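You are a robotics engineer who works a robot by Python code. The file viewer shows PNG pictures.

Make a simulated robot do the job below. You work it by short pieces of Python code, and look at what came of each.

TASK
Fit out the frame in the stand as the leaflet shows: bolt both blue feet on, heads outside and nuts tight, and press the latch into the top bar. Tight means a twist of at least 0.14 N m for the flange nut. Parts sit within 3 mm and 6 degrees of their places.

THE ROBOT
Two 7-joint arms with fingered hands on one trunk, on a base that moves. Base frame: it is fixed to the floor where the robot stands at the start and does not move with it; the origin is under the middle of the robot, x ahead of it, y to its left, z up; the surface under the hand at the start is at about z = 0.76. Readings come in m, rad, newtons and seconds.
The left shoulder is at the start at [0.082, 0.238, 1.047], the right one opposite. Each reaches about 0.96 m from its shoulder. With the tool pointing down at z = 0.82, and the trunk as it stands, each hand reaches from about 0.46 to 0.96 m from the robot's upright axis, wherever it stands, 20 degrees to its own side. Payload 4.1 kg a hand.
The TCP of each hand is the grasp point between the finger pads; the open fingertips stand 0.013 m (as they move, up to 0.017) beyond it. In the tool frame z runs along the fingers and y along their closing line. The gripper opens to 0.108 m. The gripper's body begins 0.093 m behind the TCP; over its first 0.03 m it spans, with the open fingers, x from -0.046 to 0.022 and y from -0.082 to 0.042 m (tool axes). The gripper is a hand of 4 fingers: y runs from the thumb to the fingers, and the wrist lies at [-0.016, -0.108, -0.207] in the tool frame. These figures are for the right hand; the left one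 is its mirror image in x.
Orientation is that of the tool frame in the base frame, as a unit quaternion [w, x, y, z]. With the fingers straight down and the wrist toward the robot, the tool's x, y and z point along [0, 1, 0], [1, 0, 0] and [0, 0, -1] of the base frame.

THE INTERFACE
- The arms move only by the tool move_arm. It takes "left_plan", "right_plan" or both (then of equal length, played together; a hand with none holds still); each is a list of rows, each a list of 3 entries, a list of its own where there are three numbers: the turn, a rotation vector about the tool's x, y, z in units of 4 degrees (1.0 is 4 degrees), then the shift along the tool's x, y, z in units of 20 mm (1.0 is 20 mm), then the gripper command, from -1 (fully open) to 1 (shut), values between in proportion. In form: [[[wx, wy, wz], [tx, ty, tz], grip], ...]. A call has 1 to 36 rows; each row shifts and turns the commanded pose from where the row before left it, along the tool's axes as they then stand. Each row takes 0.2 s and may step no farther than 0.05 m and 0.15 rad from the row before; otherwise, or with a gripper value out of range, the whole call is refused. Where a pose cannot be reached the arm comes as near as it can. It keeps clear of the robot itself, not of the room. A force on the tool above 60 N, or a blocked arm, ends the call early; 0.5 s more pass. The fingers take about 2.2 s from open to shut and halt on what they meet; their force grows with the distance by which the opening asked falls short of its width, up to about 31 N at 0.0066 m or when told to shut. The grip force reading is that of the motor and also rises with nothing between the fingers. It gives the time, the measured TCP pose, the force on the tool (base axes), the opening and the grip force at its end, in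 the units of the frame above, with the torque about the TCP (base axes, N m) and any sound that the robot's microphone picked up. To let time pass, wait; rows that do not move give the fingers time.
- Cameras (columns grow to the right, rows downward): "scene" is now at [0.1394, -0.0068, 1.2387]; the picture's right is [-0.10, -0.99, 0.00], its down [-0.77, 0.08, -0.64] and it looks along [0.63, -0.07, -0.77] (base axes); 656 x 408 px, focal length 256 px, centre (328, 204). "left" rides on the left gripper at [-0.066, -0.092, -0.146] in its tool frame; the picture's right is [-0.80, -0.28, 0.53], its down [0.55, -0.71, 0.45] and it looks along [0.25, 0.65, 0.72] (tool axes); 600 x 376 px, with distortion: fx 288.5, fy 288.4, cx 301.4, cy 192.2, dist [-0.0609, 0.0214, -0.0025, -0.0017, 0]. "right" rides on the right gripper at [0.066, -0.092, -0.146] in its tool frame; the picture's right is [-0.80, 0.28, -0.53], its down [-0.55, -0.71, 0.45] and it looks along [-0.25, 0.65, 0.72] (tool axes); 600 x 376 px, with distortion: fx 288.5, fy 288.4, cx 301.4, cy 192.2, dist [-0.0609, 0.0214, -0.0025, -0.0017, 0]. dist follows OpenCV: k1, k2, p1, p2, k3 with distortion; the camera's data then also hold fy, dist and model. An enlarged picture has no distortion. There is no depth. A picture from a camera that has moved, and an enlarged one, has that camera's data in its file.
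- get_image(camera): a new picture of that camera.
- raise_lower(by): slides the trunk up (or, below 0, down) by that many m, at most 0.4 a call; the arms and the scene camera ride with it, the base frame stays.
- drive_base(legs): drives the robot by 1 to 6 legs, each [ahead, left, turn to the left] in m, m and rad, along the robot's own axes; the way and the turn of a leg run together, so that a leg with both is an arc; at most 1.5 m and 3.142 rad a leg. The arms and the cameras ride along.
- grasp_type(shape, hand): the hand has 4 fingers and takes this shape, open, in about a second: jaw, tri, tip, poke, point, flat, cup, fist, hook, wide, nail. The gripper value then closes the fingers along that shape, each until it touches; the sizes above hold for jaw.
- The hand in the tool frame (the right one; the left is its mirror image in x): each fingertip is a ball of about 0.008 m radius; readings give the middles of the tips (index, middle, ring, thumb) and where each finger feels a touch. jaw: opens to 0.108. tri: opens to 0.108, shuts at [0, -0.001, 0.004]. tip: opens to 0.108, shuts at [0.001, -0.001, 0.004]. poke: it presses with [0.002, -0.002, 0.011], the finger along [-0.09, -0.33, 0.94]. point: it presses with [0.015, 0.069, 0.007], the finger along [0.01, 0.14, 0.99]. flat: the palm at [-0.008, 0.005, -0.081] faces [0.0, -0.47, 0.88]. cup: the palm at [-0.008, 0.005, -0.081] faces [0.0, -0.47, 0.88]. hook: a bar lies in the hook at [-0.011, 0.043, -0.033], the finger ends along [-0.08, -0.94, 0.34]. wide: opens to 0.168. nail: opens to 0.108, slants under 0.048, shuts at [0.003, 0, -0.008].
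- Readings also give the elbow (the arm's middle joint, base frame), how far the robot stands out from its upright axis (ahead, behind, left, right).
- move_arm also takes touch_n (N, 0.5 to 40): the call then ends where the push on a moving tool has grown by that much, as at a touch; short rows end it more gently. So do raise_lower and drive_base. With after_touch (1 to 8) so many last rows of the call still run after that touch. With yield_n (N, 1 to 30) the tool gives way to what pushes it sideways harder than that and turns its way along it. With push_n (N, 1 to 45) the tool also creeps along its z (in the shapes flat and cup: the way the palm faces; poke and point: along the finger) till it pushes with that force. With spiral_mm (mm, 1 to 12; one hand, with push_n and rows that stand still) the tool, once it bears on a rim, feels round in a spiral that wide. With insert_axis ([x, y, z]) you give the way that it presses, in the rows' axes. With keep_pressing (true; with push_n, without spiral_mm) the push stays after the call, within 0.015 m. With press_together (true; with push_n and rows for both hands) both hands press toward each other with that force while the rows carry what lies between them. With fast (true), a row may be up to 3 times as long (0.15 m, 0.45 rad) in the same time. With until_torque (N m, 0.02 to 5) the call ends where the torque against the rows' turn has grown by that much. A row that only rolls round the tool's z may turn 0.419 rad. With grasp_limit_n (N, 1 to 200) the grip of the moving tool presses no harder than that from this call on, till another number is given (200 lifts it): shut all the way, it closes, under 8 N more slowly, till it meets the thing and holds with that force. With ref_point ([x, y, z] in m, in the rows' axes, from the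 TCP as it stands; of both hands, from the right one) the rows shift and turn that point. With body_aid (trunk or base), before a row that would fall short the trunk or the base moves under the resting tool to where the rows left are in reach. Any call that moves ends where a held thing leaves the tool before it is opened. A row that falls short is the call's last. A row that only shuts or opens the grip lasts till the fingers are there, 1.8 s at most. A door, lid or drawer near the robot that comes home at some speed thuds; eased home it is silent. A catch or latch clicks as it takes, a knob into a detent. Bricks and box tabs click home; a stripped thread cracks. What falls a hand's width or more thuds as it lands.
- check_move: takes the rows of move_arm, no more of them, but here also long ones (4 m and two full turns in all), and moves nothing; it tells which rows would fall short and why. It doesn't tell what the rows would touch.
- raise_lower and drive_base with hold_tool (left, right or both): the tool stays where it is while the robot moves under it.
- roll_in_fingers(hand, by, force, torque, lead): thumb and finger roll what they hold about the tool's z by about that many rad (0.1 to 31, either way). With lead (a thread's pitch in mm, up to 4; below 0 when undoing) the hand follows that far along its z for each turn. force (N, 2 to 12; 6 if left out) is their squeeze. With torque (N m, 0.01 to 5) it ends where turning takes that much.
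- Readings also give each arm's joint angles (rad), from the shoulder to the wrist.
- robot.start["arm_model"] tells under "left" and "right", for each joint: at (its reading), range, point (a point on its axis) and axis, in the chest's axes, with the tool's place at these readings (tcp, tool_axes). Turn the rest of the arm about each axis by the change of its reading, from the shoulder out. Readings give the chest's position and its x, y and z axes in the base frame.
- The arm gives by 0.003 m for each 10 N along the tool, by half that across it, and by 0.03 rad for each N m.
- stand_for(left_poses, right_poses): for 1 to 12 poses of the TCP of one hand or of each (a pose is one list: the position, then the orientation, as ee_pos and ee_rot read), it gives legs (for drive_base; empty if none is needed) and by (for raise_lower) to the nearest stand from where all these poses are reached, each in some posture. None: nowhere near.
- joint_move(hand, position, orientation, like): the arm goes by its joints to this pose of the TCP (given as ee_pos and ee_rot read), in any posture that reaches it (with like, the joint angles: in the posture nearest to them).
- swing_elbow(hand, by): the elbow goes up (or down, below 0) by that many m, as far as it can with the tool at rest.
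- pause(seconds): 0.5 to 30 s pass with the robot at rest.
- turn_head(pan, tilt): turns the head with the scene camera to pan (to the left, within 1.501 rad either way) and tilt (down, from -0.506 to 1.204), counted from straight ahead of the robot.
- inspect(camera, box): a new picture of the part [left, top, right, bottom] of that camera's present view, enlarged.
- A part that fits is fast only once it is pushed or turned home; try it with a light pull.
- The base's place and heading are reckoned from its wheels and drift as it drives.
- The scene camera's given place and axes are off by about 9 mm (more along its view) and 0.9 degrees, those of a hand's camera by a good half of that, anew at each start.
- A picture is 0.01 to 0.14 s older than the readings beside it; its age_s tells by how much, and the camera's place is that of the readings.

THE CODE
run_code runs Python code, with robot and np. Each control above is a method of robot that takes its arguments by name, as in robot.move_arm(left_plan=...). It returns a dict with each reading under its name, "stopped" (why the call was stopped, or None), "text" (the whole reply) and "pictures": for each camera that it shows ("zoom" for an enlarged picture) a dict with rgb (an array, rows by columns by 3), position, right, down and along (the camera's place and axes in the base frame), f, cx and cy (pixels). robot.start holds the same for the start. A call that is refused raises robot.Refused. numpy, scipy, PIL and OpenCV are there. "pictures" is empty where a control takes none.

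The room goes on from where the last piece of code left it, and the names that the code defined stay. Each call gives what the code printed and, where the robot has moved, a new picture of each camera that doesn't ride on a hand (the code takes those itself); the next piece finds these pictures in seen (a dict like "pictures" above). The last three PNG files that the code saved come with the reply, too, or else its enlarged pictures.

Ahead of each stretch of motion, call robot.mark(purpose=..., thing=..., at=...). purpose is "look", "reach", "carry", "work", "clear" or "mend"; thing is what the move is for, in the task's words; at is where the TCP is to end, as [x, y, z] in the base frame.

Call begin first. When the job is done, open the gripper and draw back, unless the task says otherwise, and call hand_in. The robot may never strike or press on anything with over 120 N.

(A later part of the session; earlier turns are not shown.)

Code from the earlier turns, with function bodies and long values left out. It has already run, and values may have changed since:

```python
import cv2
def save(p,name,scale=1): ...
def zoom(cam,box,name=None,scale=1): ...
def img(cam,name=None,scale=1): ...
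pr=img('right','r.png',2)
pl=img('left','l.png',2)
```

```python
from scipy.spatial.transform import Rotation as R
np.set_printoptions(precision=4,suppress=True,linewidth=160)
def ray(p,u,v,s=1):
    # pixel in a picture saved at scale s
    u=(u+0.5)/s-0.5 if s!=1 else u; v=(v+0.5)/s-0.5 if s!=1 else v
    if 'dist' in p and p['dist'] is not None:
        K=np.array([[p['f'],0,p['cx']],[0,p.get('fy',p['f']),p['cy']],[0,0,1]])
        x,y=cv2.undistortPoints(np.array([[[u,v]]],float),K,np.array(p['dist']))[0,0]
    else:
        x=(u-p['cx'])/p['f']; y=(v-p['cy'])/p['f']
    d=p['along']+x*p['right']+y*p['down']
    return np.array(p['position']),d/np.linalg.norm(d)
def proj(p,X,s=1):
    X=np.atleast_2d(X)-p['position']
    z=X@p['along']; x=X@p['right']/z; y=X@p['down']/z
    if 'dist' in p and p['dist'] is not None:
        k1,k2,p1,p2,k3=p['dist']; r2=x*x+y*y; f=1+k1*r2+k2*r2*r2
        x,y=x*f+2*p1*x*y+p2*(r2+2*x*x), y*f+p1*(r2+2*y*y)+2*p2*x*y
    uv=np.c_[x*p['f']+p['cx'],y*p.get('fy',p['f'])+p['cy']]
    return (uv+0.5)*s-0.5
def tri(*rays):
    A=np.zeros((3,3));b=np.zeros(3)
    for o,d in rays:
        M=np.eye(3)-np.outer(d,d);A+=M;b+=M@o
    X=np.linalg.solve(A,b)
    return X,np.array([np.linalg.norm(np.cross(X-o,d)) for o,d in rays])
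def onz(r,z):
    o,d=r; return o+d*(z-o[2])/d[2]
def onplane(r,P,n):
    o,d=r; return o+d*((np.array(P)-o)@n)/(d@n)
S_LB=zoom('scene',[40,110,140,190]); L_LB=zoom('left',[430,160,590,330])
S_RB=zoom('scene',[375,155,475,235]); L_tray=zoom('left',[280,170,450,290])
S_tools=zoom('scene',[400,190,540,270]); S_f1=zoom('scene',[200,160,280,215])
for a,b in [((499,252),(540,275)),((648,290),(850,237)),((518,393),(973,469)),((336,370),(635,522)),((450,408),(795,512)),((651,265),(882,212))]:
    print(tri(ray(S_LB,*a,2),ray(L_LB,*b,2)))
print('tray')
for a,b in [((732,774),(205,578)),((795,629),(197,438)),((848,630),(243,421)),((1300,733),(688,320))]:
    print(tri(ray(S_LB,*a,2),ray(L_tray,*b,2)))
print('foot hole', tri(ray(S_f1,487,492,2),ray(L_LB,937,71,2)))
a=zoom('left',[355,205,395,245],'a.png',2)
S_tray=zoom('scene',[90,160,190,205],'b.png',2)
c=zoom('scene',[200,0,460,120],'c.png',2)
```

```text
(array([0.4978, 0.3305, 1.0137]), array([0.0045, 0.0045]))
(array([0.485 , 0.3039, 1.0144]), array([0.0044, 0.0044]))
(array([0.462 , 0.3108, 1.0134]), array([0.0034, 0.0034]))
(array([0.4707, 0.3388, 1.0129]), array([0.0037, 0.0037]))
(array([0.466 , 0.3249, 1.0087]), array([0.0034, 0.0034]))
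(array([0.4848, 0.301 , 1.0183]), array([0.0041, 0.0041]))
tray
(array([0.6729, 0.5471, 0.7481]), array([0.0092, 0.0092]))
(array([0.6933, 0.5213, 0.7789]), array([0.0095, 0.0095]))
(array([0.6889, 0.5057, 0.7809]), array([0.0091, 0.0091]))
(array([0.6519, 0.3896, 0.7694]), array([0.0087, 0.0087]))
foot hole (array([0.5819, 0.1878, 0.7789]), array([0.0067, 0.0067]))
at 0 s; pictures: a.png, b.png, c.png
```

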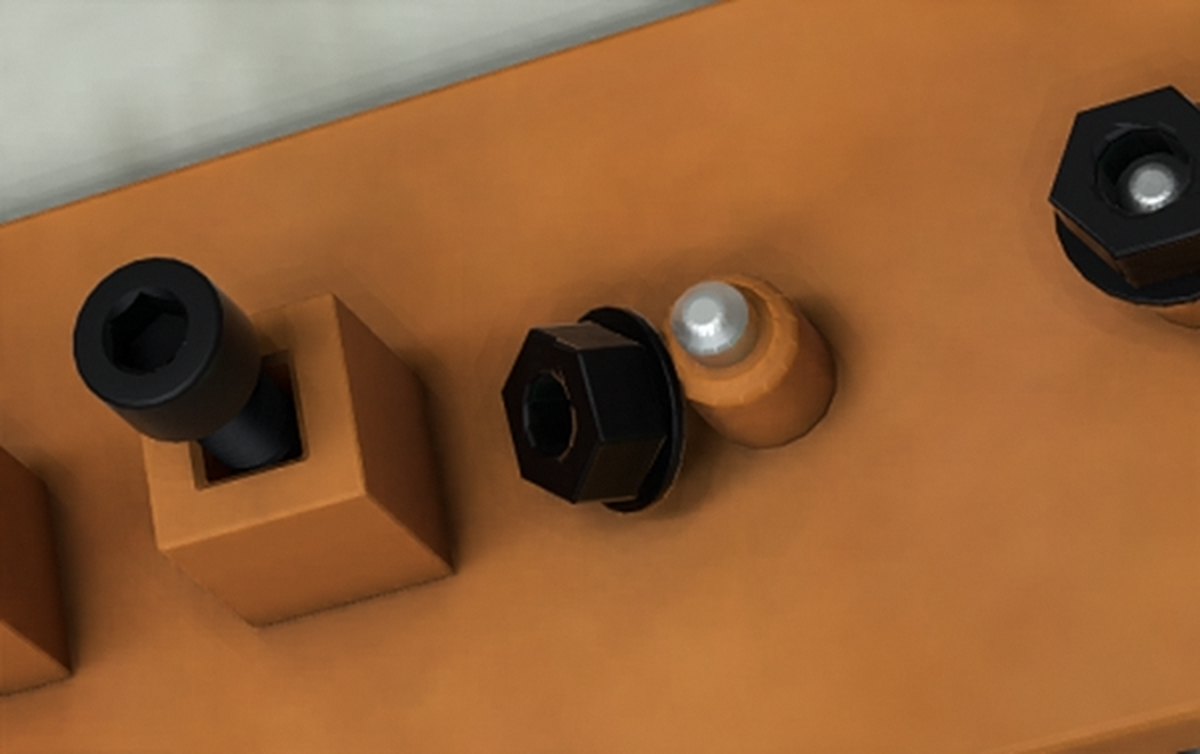

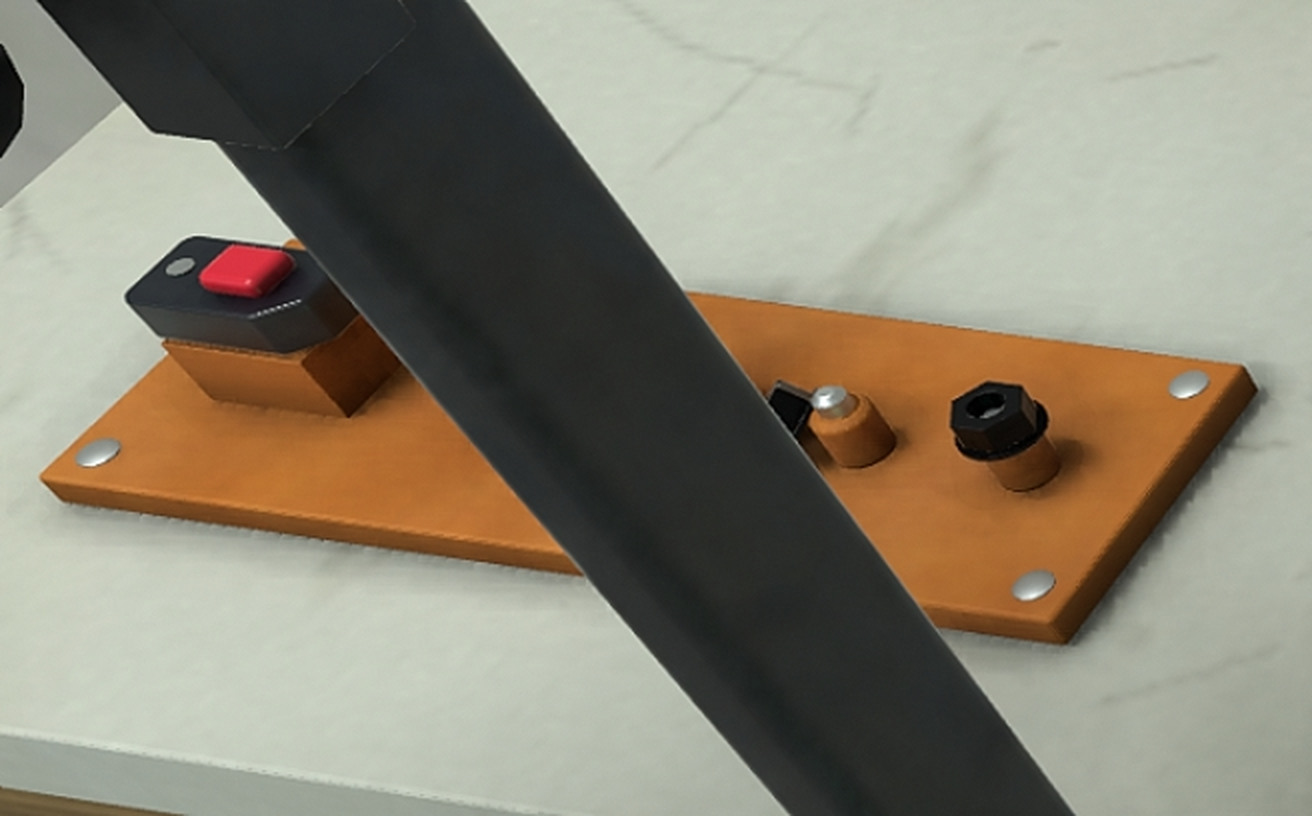

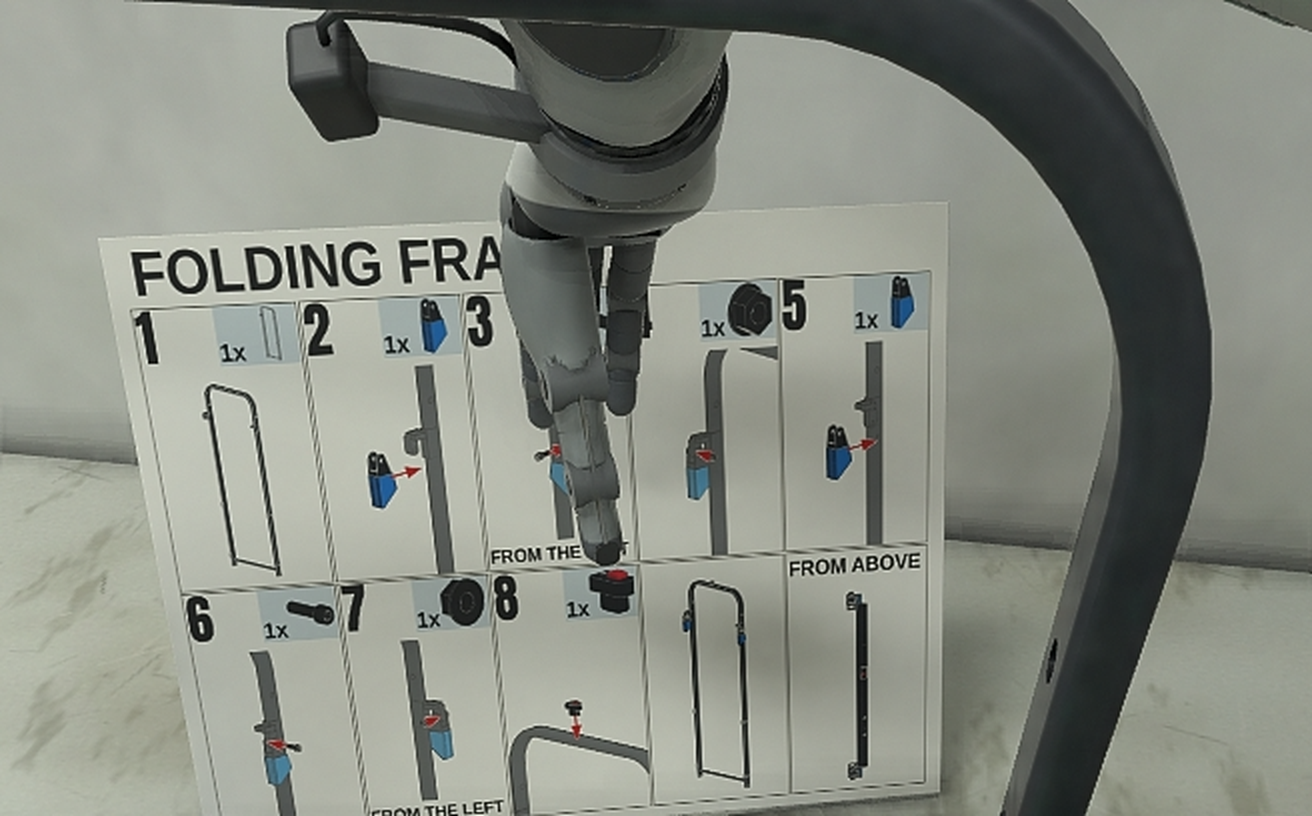

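```python
S0=img('scene','s0.png',2); L0=pl; R0=pr
for uv in [(405,210),(632,213),(645,379),(406,350)]:
    print('RB',onz(ray(S_RB,*uv,2),1.0137))
for uv in [(51,203),(551,280),(487,116),(181,88),(503,118),(240,168),(387,157)]:
    print('table',onz(ray(S0,*uv),0.76))
for uv in [(540,360),(765,172),(832,338),(700,432),(487,492),(422,500)]:
    print('f1 top',onz(ray(S_f1,*uv,2),0.785))
for uv in [(735,533),(865,440),(523,576)]:
    print('f1 bot',onz(ray(S_f1,*uv,2),0.76))
for uv in [(1042,467),(928,273),(1140,353),(1187,457),(1165,565)]:
    print('f2 top',onz(ray(S_tools,*uv,2),0.785))
for uv in [(985,525),(870,342),(1108,612)]:
    print('f2 bot',onz(ray(S_tools,*uv,2),0.76))
a=zoom('scene',[140,210,420,370],'a.png',2)
b=zoom('scene',[0,0,200,130],'b.png',2)
```

```text
RB [ 0.361  -0.1211  1.0137]
RB [ 0.3577 -0.1488  1.0137]
RB [ 0.3308 -0.141   1.0137]
RB [ 0.3381 -0.1146  1.0137]
table [0.6018 0.6221 0.76  ]
table [ 0.2973 -0.4614  0.76  ]
table [ 0.8639 -0.624   0.76  ]
table [1.1676 0.4604 0.76  ]
table [ 0.8469 -0.6717  0.76  ]
table [0.6833 0.1801 0.76  ]
table [ 0.6887 -0.2331  0.76  ]
f1 top [0.5974 0.1827 0.785 ]
f1 top [0.6394 0.1501 0.785 ]
f1 top [0.5977 0.135  0.785 ]
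f1 top [0.5783 0.1545 0.785 ]
f1 top [0.5683 0.1871 0.785 ]
f1 top [0.5676 0.1972 0.785 ]
f1 bot [0.5784 0.1551 0.76  ]
f1 bot [0.5978 0.1351 0.76  ]
f1 bot [0.5723 0.1891 0.76  ]
f2 top [ 0.3867 -0.417   0.785 ]
f2 top [ 0.4407 -0.42    0.785 ]
f2 top [ 0.4138 -0.4567  0.785 ]
f2 top [ 0.386  -0.4507  0.785 ]
f2 top [ 0.3604 -0.4296  0.785 ]
f2 bot [ 0.3867 -0.4177  0.76  ]
f2 bot [ 0.4386 -0.4176  0.76  ]
f2 bot [ 0.3625 -0.4331  0.76  ]
at 0 s; pictures: s0.png, a.png, b.png
```

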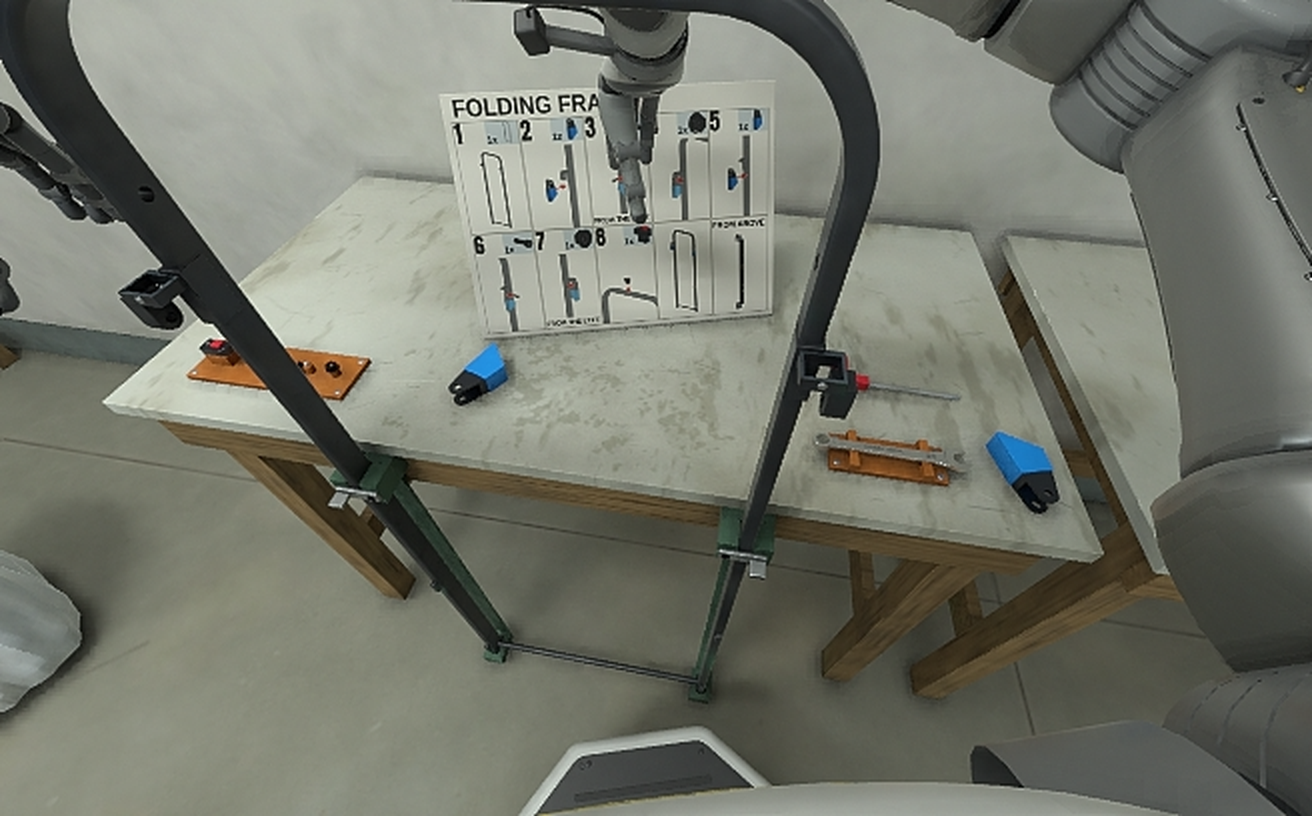

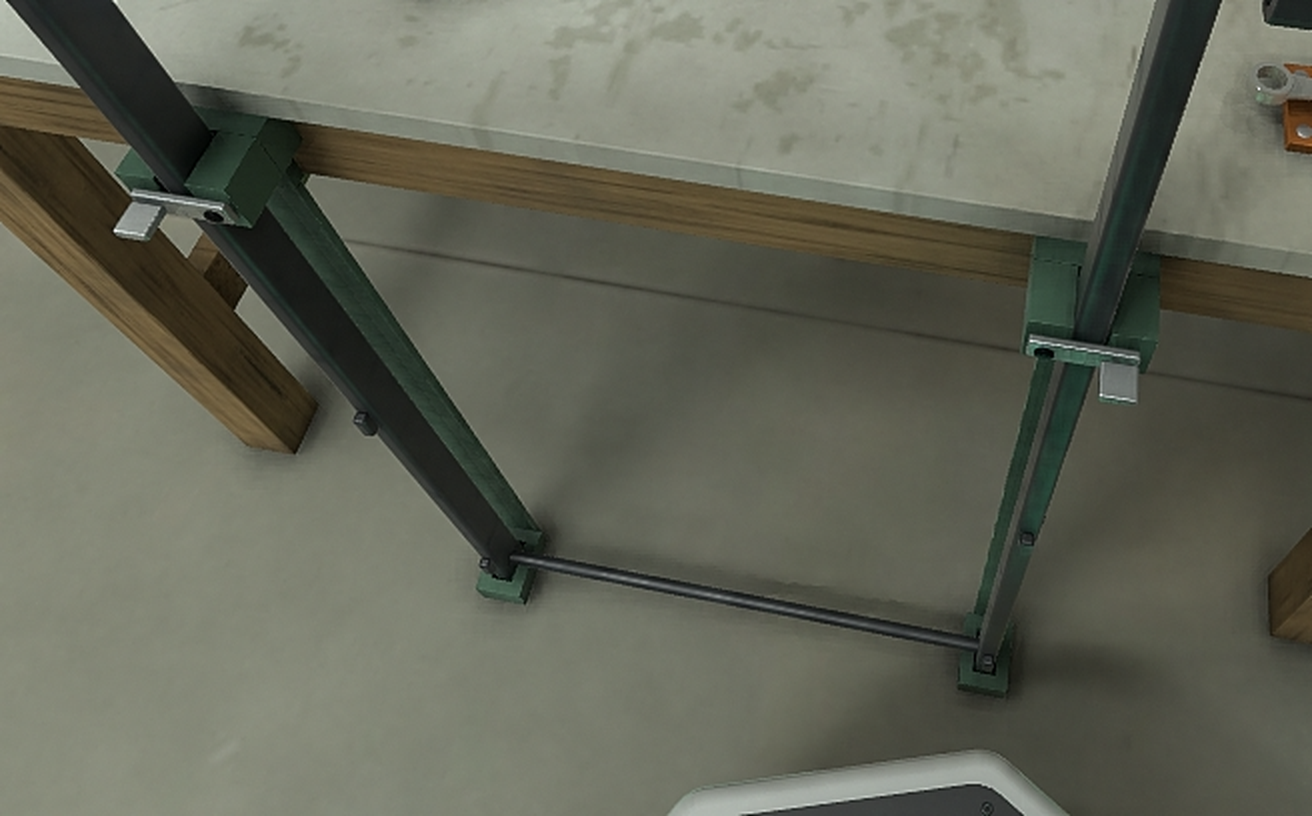

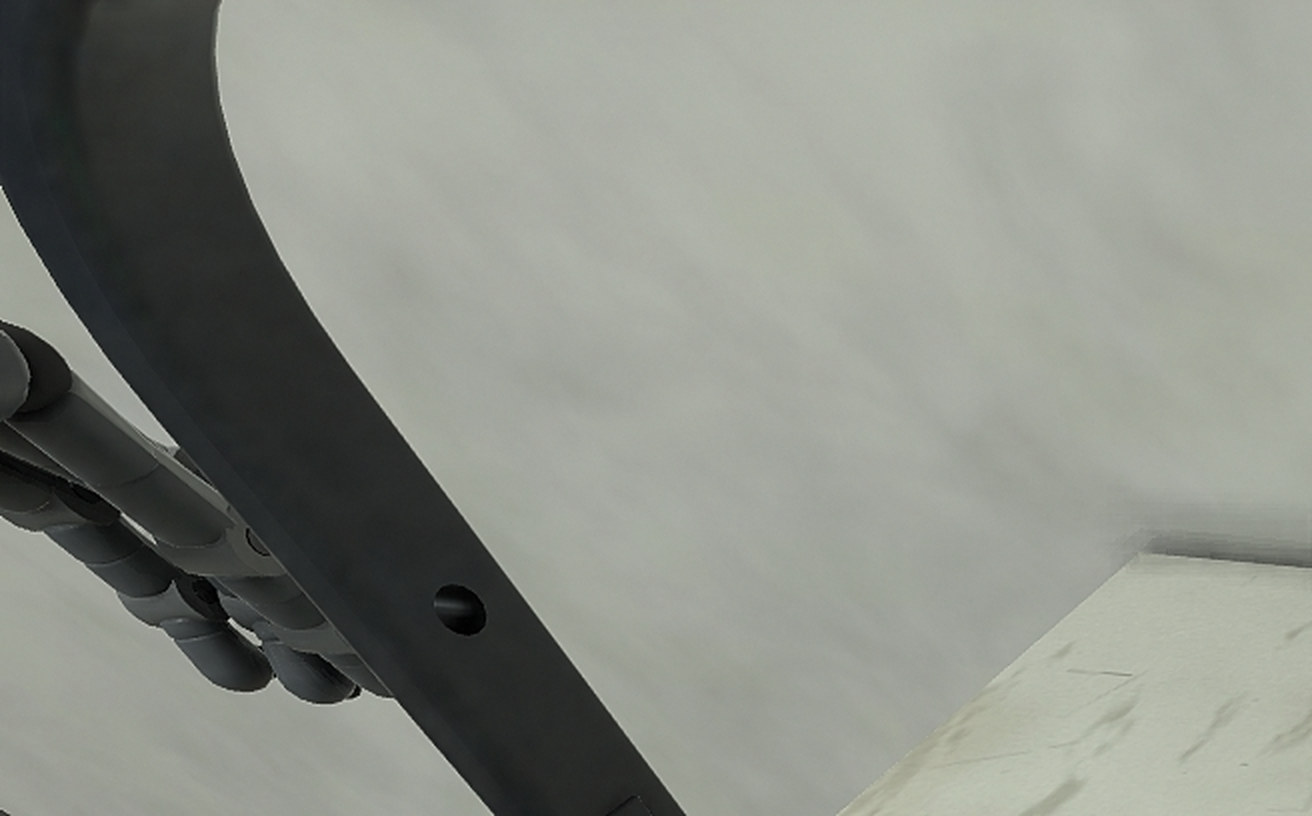

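```python
th=np.radians(-16.0)
nF=np.array([np.cos(th),np.sin(th),0]); uF=np.array([-np.sin(th),np.cos(th),0]); ez=np.array([0,0,1.])
RF=np.c_[nF,uF,ez]
ringL=np.array([onz(ray(S_LB,*uv,2),1.0137) for uv in [(499,252),(648,290),(518,393),(336,370)]])
ringR=np.array([onz(ray(S_RB,*uv,2),1.0137) for uv in [(405,210),(632,213),(645,379),(406,350)]])
print((ringL-ringL.mean(0))@RF*1000); print((ringR-ringR.mean(0))@RF*1000)
d=ringL.mean(0)-ringR.mean(0); print(np.linalg.norm(d),np.degrees(np.arctan2(-d[0],d[1])))
ringLl=np.array([onz(ray(L_LB,*uv,2),1.0137) for uv in [(540,275),(850,237),(973,469),(635,522)]])
print((ringLl-ringLl.mean(0))@RF*1000, ringLl.mean(0), ringL.mean(0))
a=zoom('scene',[55,128,100,170],'a.png',2); S_LB2=a
b=zoom('scene',[392,168,440,215],'b.png',2); S_RB2=b
for nm,p in (('a.png',a),('b.png',b)):
    g=(np.clip(p['rgb']/255.*2.2,0,1)**0.7*255).astype(np.uint8); save(g,nm,2)
```

```text
[[ 14.7453  13.8606   0.    ]
 [ 10.7075 -13.9771   0.    ]
 [-12.6613 -14.1538   0.    ]
 [-12.7915  14.2703   0.    ]]
[[ 10.7269  13.7933   0.    ]
 [ 15.2077 -13.7398   0.    ]
 [-12.8089 -13.7287   0.    ]
 [-13.1257  13.6752   0.    ]]
0.47013590353175855 -15.663517589712887
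[[ 16.1984  14.4268   0.    ]
 [ 11.3516 -15.1001   0.    ]
 [-14.1422 -14.2912   0.    ]
 [-13.4079  14.9645   0.    ]] [0.4823 0.3185 1.0137] [0.4738 0.3213 1.0137]
at 0 s; pictures: a.png, b.png
```

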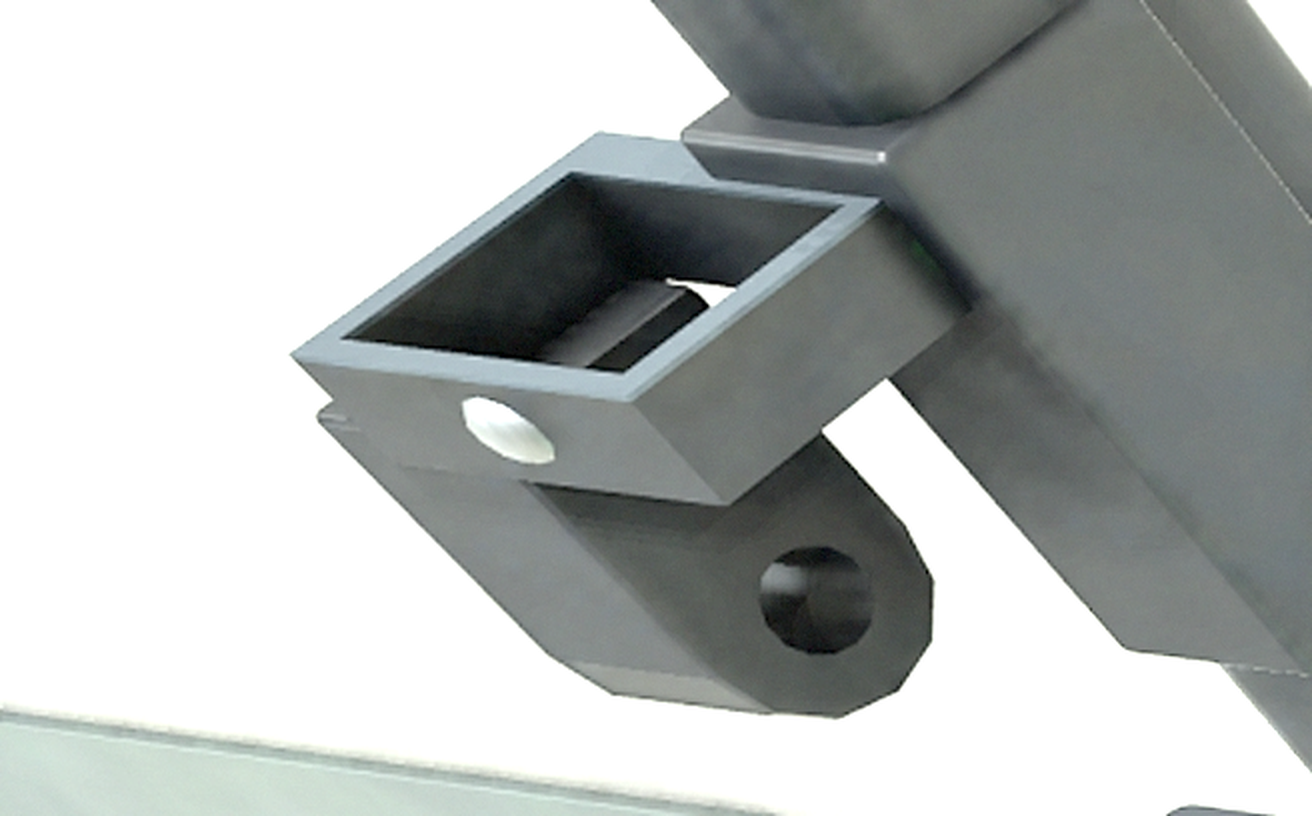

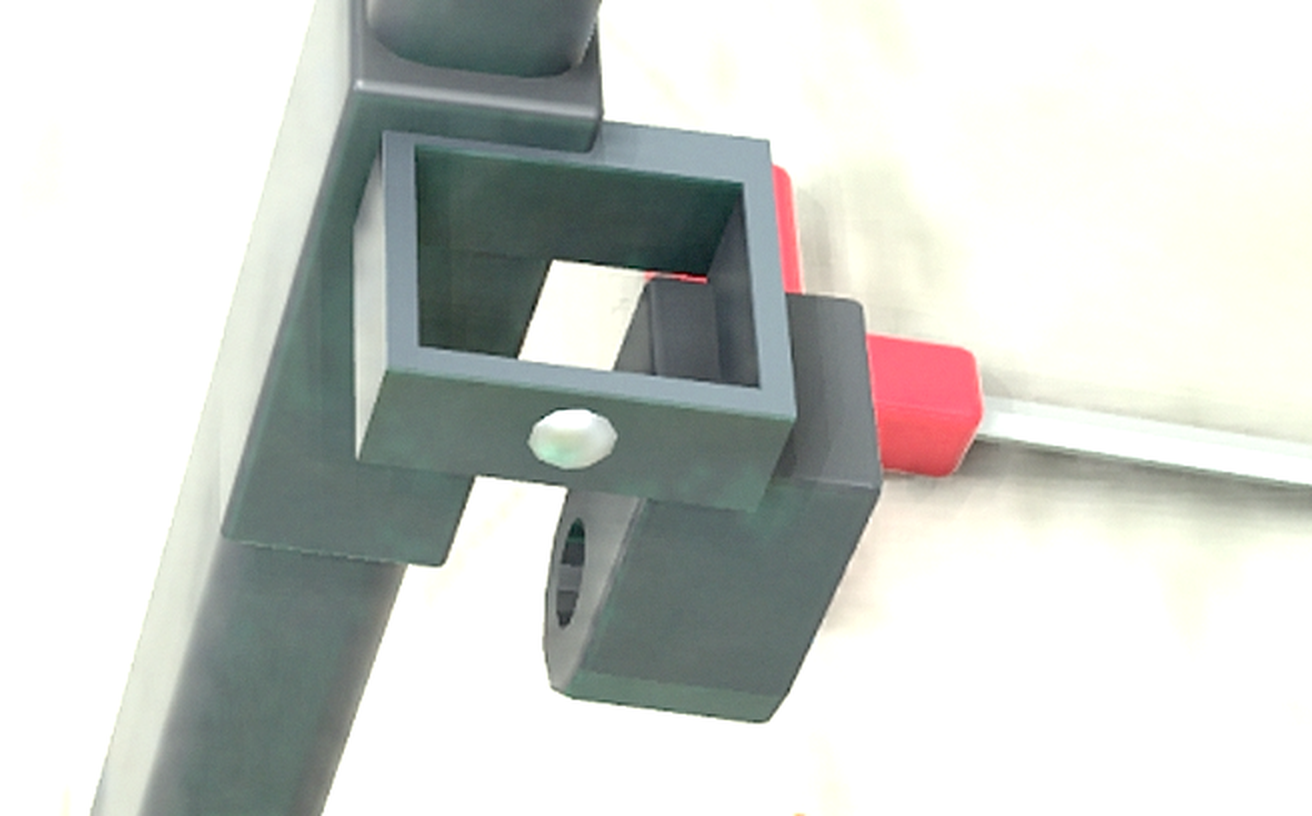

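```python
th=np.radians(-15.7)
nF=np.array([np.cos(th),np.sin(th),0]); uF=np.array([-np.sin(th),np.cos(th),0]); RF=np.c_[nF,uF,ez]
p=S_LB2
O=onz(ray(p,633,402,2),1.0137)   # ring front-inner-top corner (left bracket)
loc=lambda X:((X-O)@RF*1000).round(1)
print('ring top', [loc(onz(ray(p,*uv,2),1.0137)) for uv in [(291,355),(598,132),(881,200)]])
for nm,uv in dict(ringbot=(727,504),lugtopinner=(527,483),lugtopouter=(317,412),lugo_low=(553,660),lugi_low=(706,680)).items():
    print(nm,loc(onplane(ray(p,*uv,2),O,nF)),loc(onplane(ray(p,*uv,2),O+0.001*nF,nF)))
for du in (0.017,0.018,0.019,0.020):
  print(du,[loc(onplane(ray(p,*uv,2),O+du*uF,uF)) for uv in [(817,600),(760,600),(874,600),(817,547),(817,654),(932,600),(840,717),(822,430)]])
print('plate',[loc(onplane(ray(p,*uv,2),O+0.0235*nF,nF)) for uv in [(884,160),(682,138),(1127,649)]])
p=S_RB2
O=onz(ray(p,386,370,2),1.0137)
print('ring top', [loc(onz(ray(p,*uv,2),1.0137)) for uv in [(796,419),(769,140),(384,132)]])
for nm,uv in dict(ringbot=(357,457),ringbot2=(756,510),lugtopinner=(645,498),lugtopouter=(881,488),lugo_low=(786,697),lugi_low=(588,671)).items():
    print(nm,loc(onplane(ray(p,*uv,2),O,nF)),loc(onplane(ray(p,*uv,2),O+0.001*nF,nF)))
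print('plate',[loc(onplane(ray(p,*uv,2),O+0.0235*nF,nF)) for uv in [(357,83),(603,113),(443,566),(222,538)]])
print('feet')
f1=np.array([onz(ray(S_f1,*uv,2),0.785) for uv in [(487,492),(540,360),(765,172),(832,338),(700,432),(422,500)]])
f2=np.array([onz(ray(S_tools,*uv,2),0.785) for uv in [(1165,565),(1042,467),(928,273),(1140,353),(1187,457)]])
for f in (f1,f2):
    a=f[1]-f[2]; a/=np.linalg.norm(a); b=np.cross(ez,a)
    print(np.degrees(np.arctan2(a[1],a[0])),((f-f[0])@np.c_[a,b]*1000).round(1).tolist())
```

```text
ring top [array([ 0.4, 28.4,  0. ]), array([27.7, 27.9,  0. ]), array([24. ,  0.6,  0. ])]
ringbot [ 0.   0.2 -9.3] [  1.    2.  -10.3]
lugtopinner [ 0.  17.3 -9.8] [  1.   19.1 -10.8]
lugtopouter [ 0.  30.6 -5.1] [ 1.  32.5 -6.2]
lugo_low [  0.  32. -29.] [  1.   33.9 -30.1]
lugi_low [  0.   18.7 -29. ] [  1.   20.5 -30.1]
0.017 [array([  9.4,  17. , -28.7]), array([  6.2,  17. , -26. ]), array([ 12.6,  17. , -31.4]), array([ 12.2,  17. , -25.7]), array([  6.5,  17. , -31.7]), array([ 16. ,  17. , -34.2]), array([  4.4,  17. , -36.3]), array([ 18.6,  17. , -19.5])]
0.018 [array([  9.9,  18. , -29.3]), array([  6.8,  18. , -26.6]), array([ 13.2,  18. , -32. ]), array([ 12.7,  18. , -26.4]), array([  7.1,  18. , -32.3]), array([ 16.5,  18. , -34.9]), array([  5.,  18., -37.]), array([ 19.2,  18. , -20.1])]
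0.019 [array([ 10.5,  19. , -29.9]), array([  7.3,  19. , -27.3]), array([ 13.7,  19. , -32.7]), array([ 13.3,  19. , -27. ]), array([  7.6,  19. , -32.9]), array([ 17.1,  19. , -35.5]), array([  5.5,  19. , -37.6]), array([ 19.8,  19. , -20.7])]
0.02 [array([ 11.1,  20. , -30.5]), array([  7.9,  20. , -27.9]), array([ 14.3,  20. , -33.3]), array([ 13.9,  20. , -27.6]), array([  8.2,  20. , -33.6]), array([ 17.7,  20. , -36.1]), array([  6.1,  20. , -38.2]), array([ 20.4,  20. , -21.3])]
plate [array([23.5, -3.7,  4.4]), array([23.5, 13.4,  4.2]), array([ 23.5,  14.4, -45.3])]
ring top [array([  0.2, -27.6,   0. ]), array([ 27.8, -27.4,   0. ]), array([23.8,  0. ,  0. ])]
ringbot [ 0.   0.1 -9. ] [  1.   -0.2 -10.1]
ringbot2 [  0.  -27.5  -9.2] [  1.  -27.9 -10.3]
lugtopinner [ -0.  -20.   -9.5] [  1.  -20.3 -10.5]
lugtopouter [  0.  -34.9  -5.4] [  1.  -35.3  -6.5]
lugo_low [  0.  -35.  -28.6] [  1.  -35.4 -29.7]
lugi_low [ -0.  -20.8 -28.6] [  1.  -21.2 -29.8]
plate [array([23.5,  2.9,  4.7]), array([ 23.5, -14.3,   4.6]), array([ 23.5, -14.4, -45.3]), array([ 23.5,   3. , -45.4])]
feet
142.22974724695266 [[0.0, 0.0], [-25.7, -14.3], [-78.9, -14.3], [-55.1, 23.2], [-27.8, 19.7], [6.8, -7.5]]
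176.77701437333528 [[0.0, 0.0], [-25.5, -14.1], [-79.6, -14.1], [-54.8, 24.0], [-26.7, 19.6]]
at 0 s; pictures: none, as the robot has not moved
```

```python
import time
robot.mark(purpose='look',thing='frame top bar and floor',at=[0.672,-0.041,0.986])
r=robot.turn_head(pan=0.55,tilt=0.6)
print(r['text'])
S1=img('scene','s1.png',2)
S1_LB=zoom('scene',[230,150,380,280])
```

```text
t: 1.4
left_ee_pos: [0.5338, 0.4129, 1.0246]
left_ee_rot: [0.0, 0.707, 0.707, -0.001]
left_force: [-0.5, -0.4, 0.4]
left_torque: [0.0, 0.01, -0.01]
left_finger_gap: 0.1075
left_grip_force: 0.0
left_shape: jaw
left_fingertips: [[-0.0094, 0.0615, 0.0039], [0.01, 0.0618, 0.0044], [0.0279, 0.0617, 0.0], [0.006, -0.0606, 0.0022]]
left_joint angles: [0.599, 1.447, 0.012, 2.243, 1.389, -1.641, 0.826]
left_elbow: [0.1966, 0.6025, 1.0461]
right_ee_pos: [0.6721, -0.0407, 0.9856]
right_ee_rot: [0.0, 0.707, 0.708, 0.0]
right_force: [0.0, 1.2, 0.2]
right_torque: [0.0, -0.03, 0.0]
right_finger_gap: 0.1074
right_grip_force: 0.0
right_shape: jaw
right_fingertips: [[0.0092, 0.0608, 0.0041], [-0.0102, 0.0614, 0.0042], [-0.0284, 0.062, -0.0002], [-0.0075, -0.0609, 0.0019]]
right_joint angles: [1.672, 0.787, -1.152, 1.527, -1.929, 1.475, -2.047]
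right_elbow: [0.4424, -0.3653, 1.1565]
trunk travel left (down, up): [-0.55, 0.39]
robot x, y, heading: [-0.001, 0.0008, 0.002]
stands out: [0.755, 0.289, 0.685, 0.434]
chest position: [0.0039, 0.0025, 1.0423]
chest axes: [[1.0, 0.0, -0.004], [0.0, 1.0, -0.0014], [0.004, 0.0014, 1.0]]
head pan, tilt: [0.548, 0.602]
at 1 s; pictures: scene, s1.png
```

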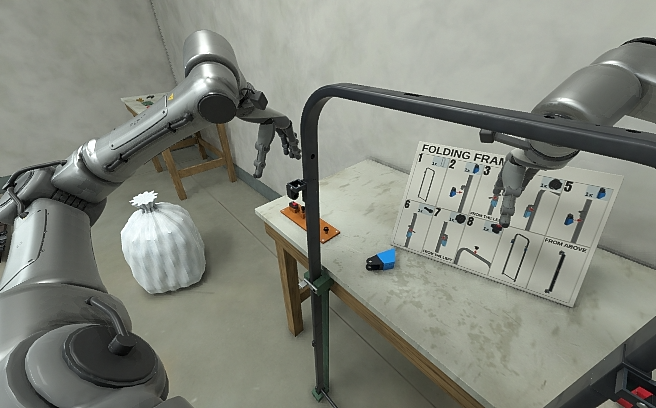

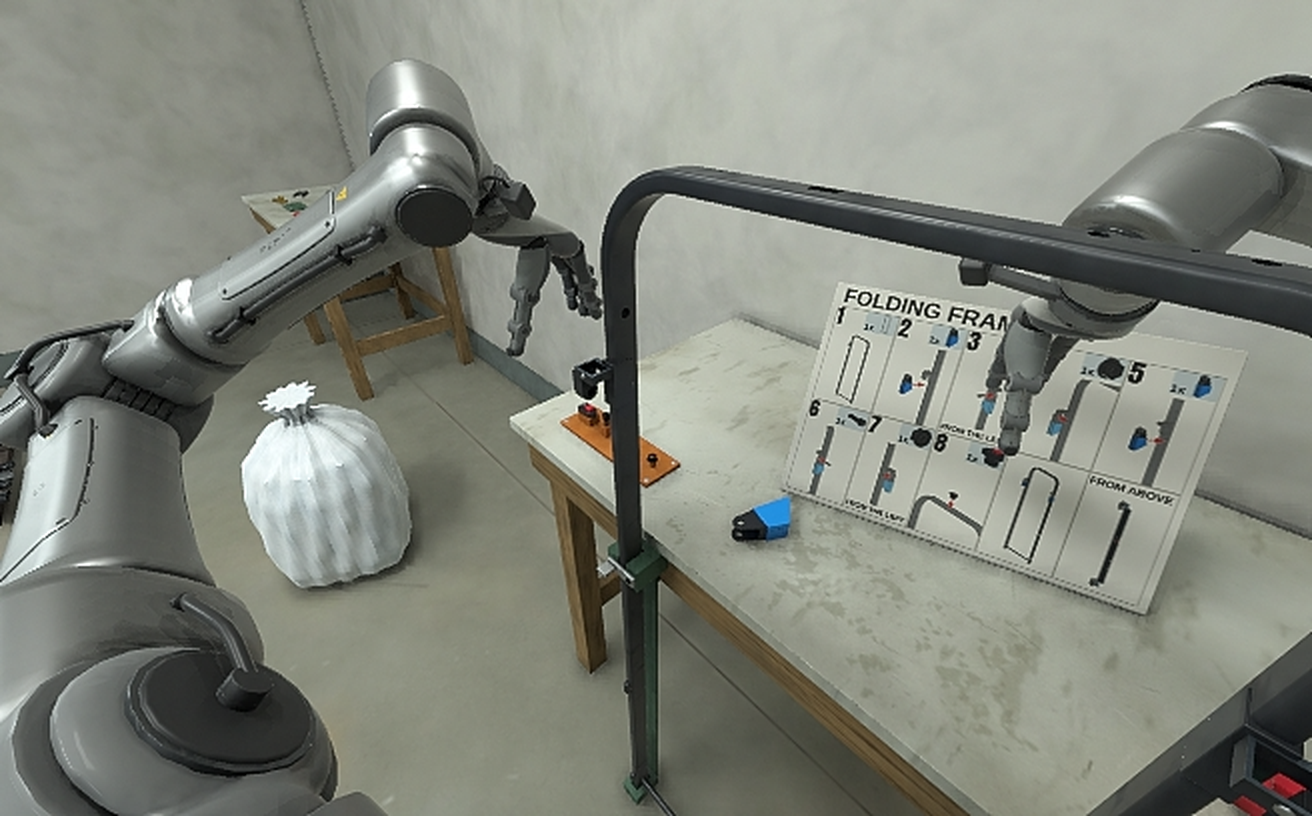

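```python
def ray(p,u,v,s=1):
    u=u/s; v=v/s
    if p.get('dist') is not None:
        K=np.array([[p['f'],0,p['cx']],[0,p.get('fy',p['f']),p['cy']],[0,0,1]])
        x,y=cv2.undistortPoints(np.array([[[u,v]]],float),K,np.array(p['dist']))[0,0]
    else:
        x=(u-p['cx'])/p['f']; y=(v-p['cy'])/p['f']
    d=p['along']+x*p['right']+y*p['down']
    return np.array(p['position']),d/np.linalg.norm(d)
def proj(p,X,s=1):
    X=np.atleast_2d(X)-p['position']
    z=X@p['along']; x=X@p['right']/z; y=X@p['down']/z
    if p.get('dist') is not None:
        k1,k2,p1,p2,k3=p['dist']; r2=x*x+y*y; f=1+k1*r2+k2*r2*r2
        x,y=x*f+2*p1*x*y+p2*(r2+2*x*x), y*f+p1*(r2+2*y*y)+2*p2*x*y
    return np.c_[x*p['f']+p['cx'],y*p.get('fy',p['f'])+p['cy']]*s
def bright(p,g=2.0,gam=0.7):
    return (np.clip(p['rgb']/255.*g,0,1)**gam*255).astype(np.uint8)
OF=(ringL.mean(0)+ringR.mean(0))/2; OF[2]=0
toF=lambda X:(np.array(X)-OF)@RF
fromF=lambda X:np.array(X)@RF.T+OF
print(OF, toF([0,0,0]))
for uv in [(300,588),(400,565),(350,582),(245,500)]:
    print('bag',toF(onz(ray(S1,*uv,2),0)), toF(onz(ray(S1,*uv,2),0.2)))
for uv in [(592,675),(634,805)]:
    print('leg',toF(onz(ray(S1,*uv,2),0)))
for uv in [(1113,233),(823,189),(1267,262)]:
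    print('bar',toF(onplane(ray(S1,*uv,2),fromF([0.027,0,0]),nF)))
for uv in [(838,283),(1247,352),(1143,612),(782,488)]:
    print('leaf',toF(onz(ray(S1,*uv,2),0.76)))
print(toF(tri(ray(S1,838,283,2),ray(S0,440,94,2))[0]),toF(tri(ray(S1,1247,352,2),ray(S0,775,81,2))[0]))
S1_slot=zoom('scene',[520,95,600,140]); save(bright(S1_slot),'a.png',2)
S1_hand=zoom('scene',[225,80,315,185]); save(S1_hand,'b.png',2)
S1_LB=zoom('scene',[275,168,345,250]); save(S1_LB,'c.png',2)
```

```text
[0.4104 0.095  0.    ] [-0.3694 -0.2025  0.    ]
bag [-0.3782  1.2564  0.    ] [-0.3579  1.0397  0.2   ]
bag [-0.1366  1.1416  0.    ] [-0.1545  0.943   0.2   ]
bag [-0.2662  1.1799  0.    ] [-0.2635  0.9753  0.2   ]
bag [-0.4247  1.783   0.    ] [-0.397  1.483  0.2  ]
leg [ 0.0858  0.4815 -0.    ]
leg [-0.0127  0.209   0.    ]
bar [ 0.027  -0.0855  1.205 ]
bar [0.027  0.0465 1.2019]
bar [ 0.027  -0.1301  1.2042]
leaf [1.0024 0.5179 0.76  ]
leaf [ 1.2714 -0.2601  0.76  ]
leaf [ 0.3691 -0.233   0.76  ]
leaf [0.2409 0.1531 0.76  ]
[0.4871 0.2575 0.9685] [ 0.6419 -0.1988  0.9655]
at 1 s; pictures: a.png, b.png, c.png
```

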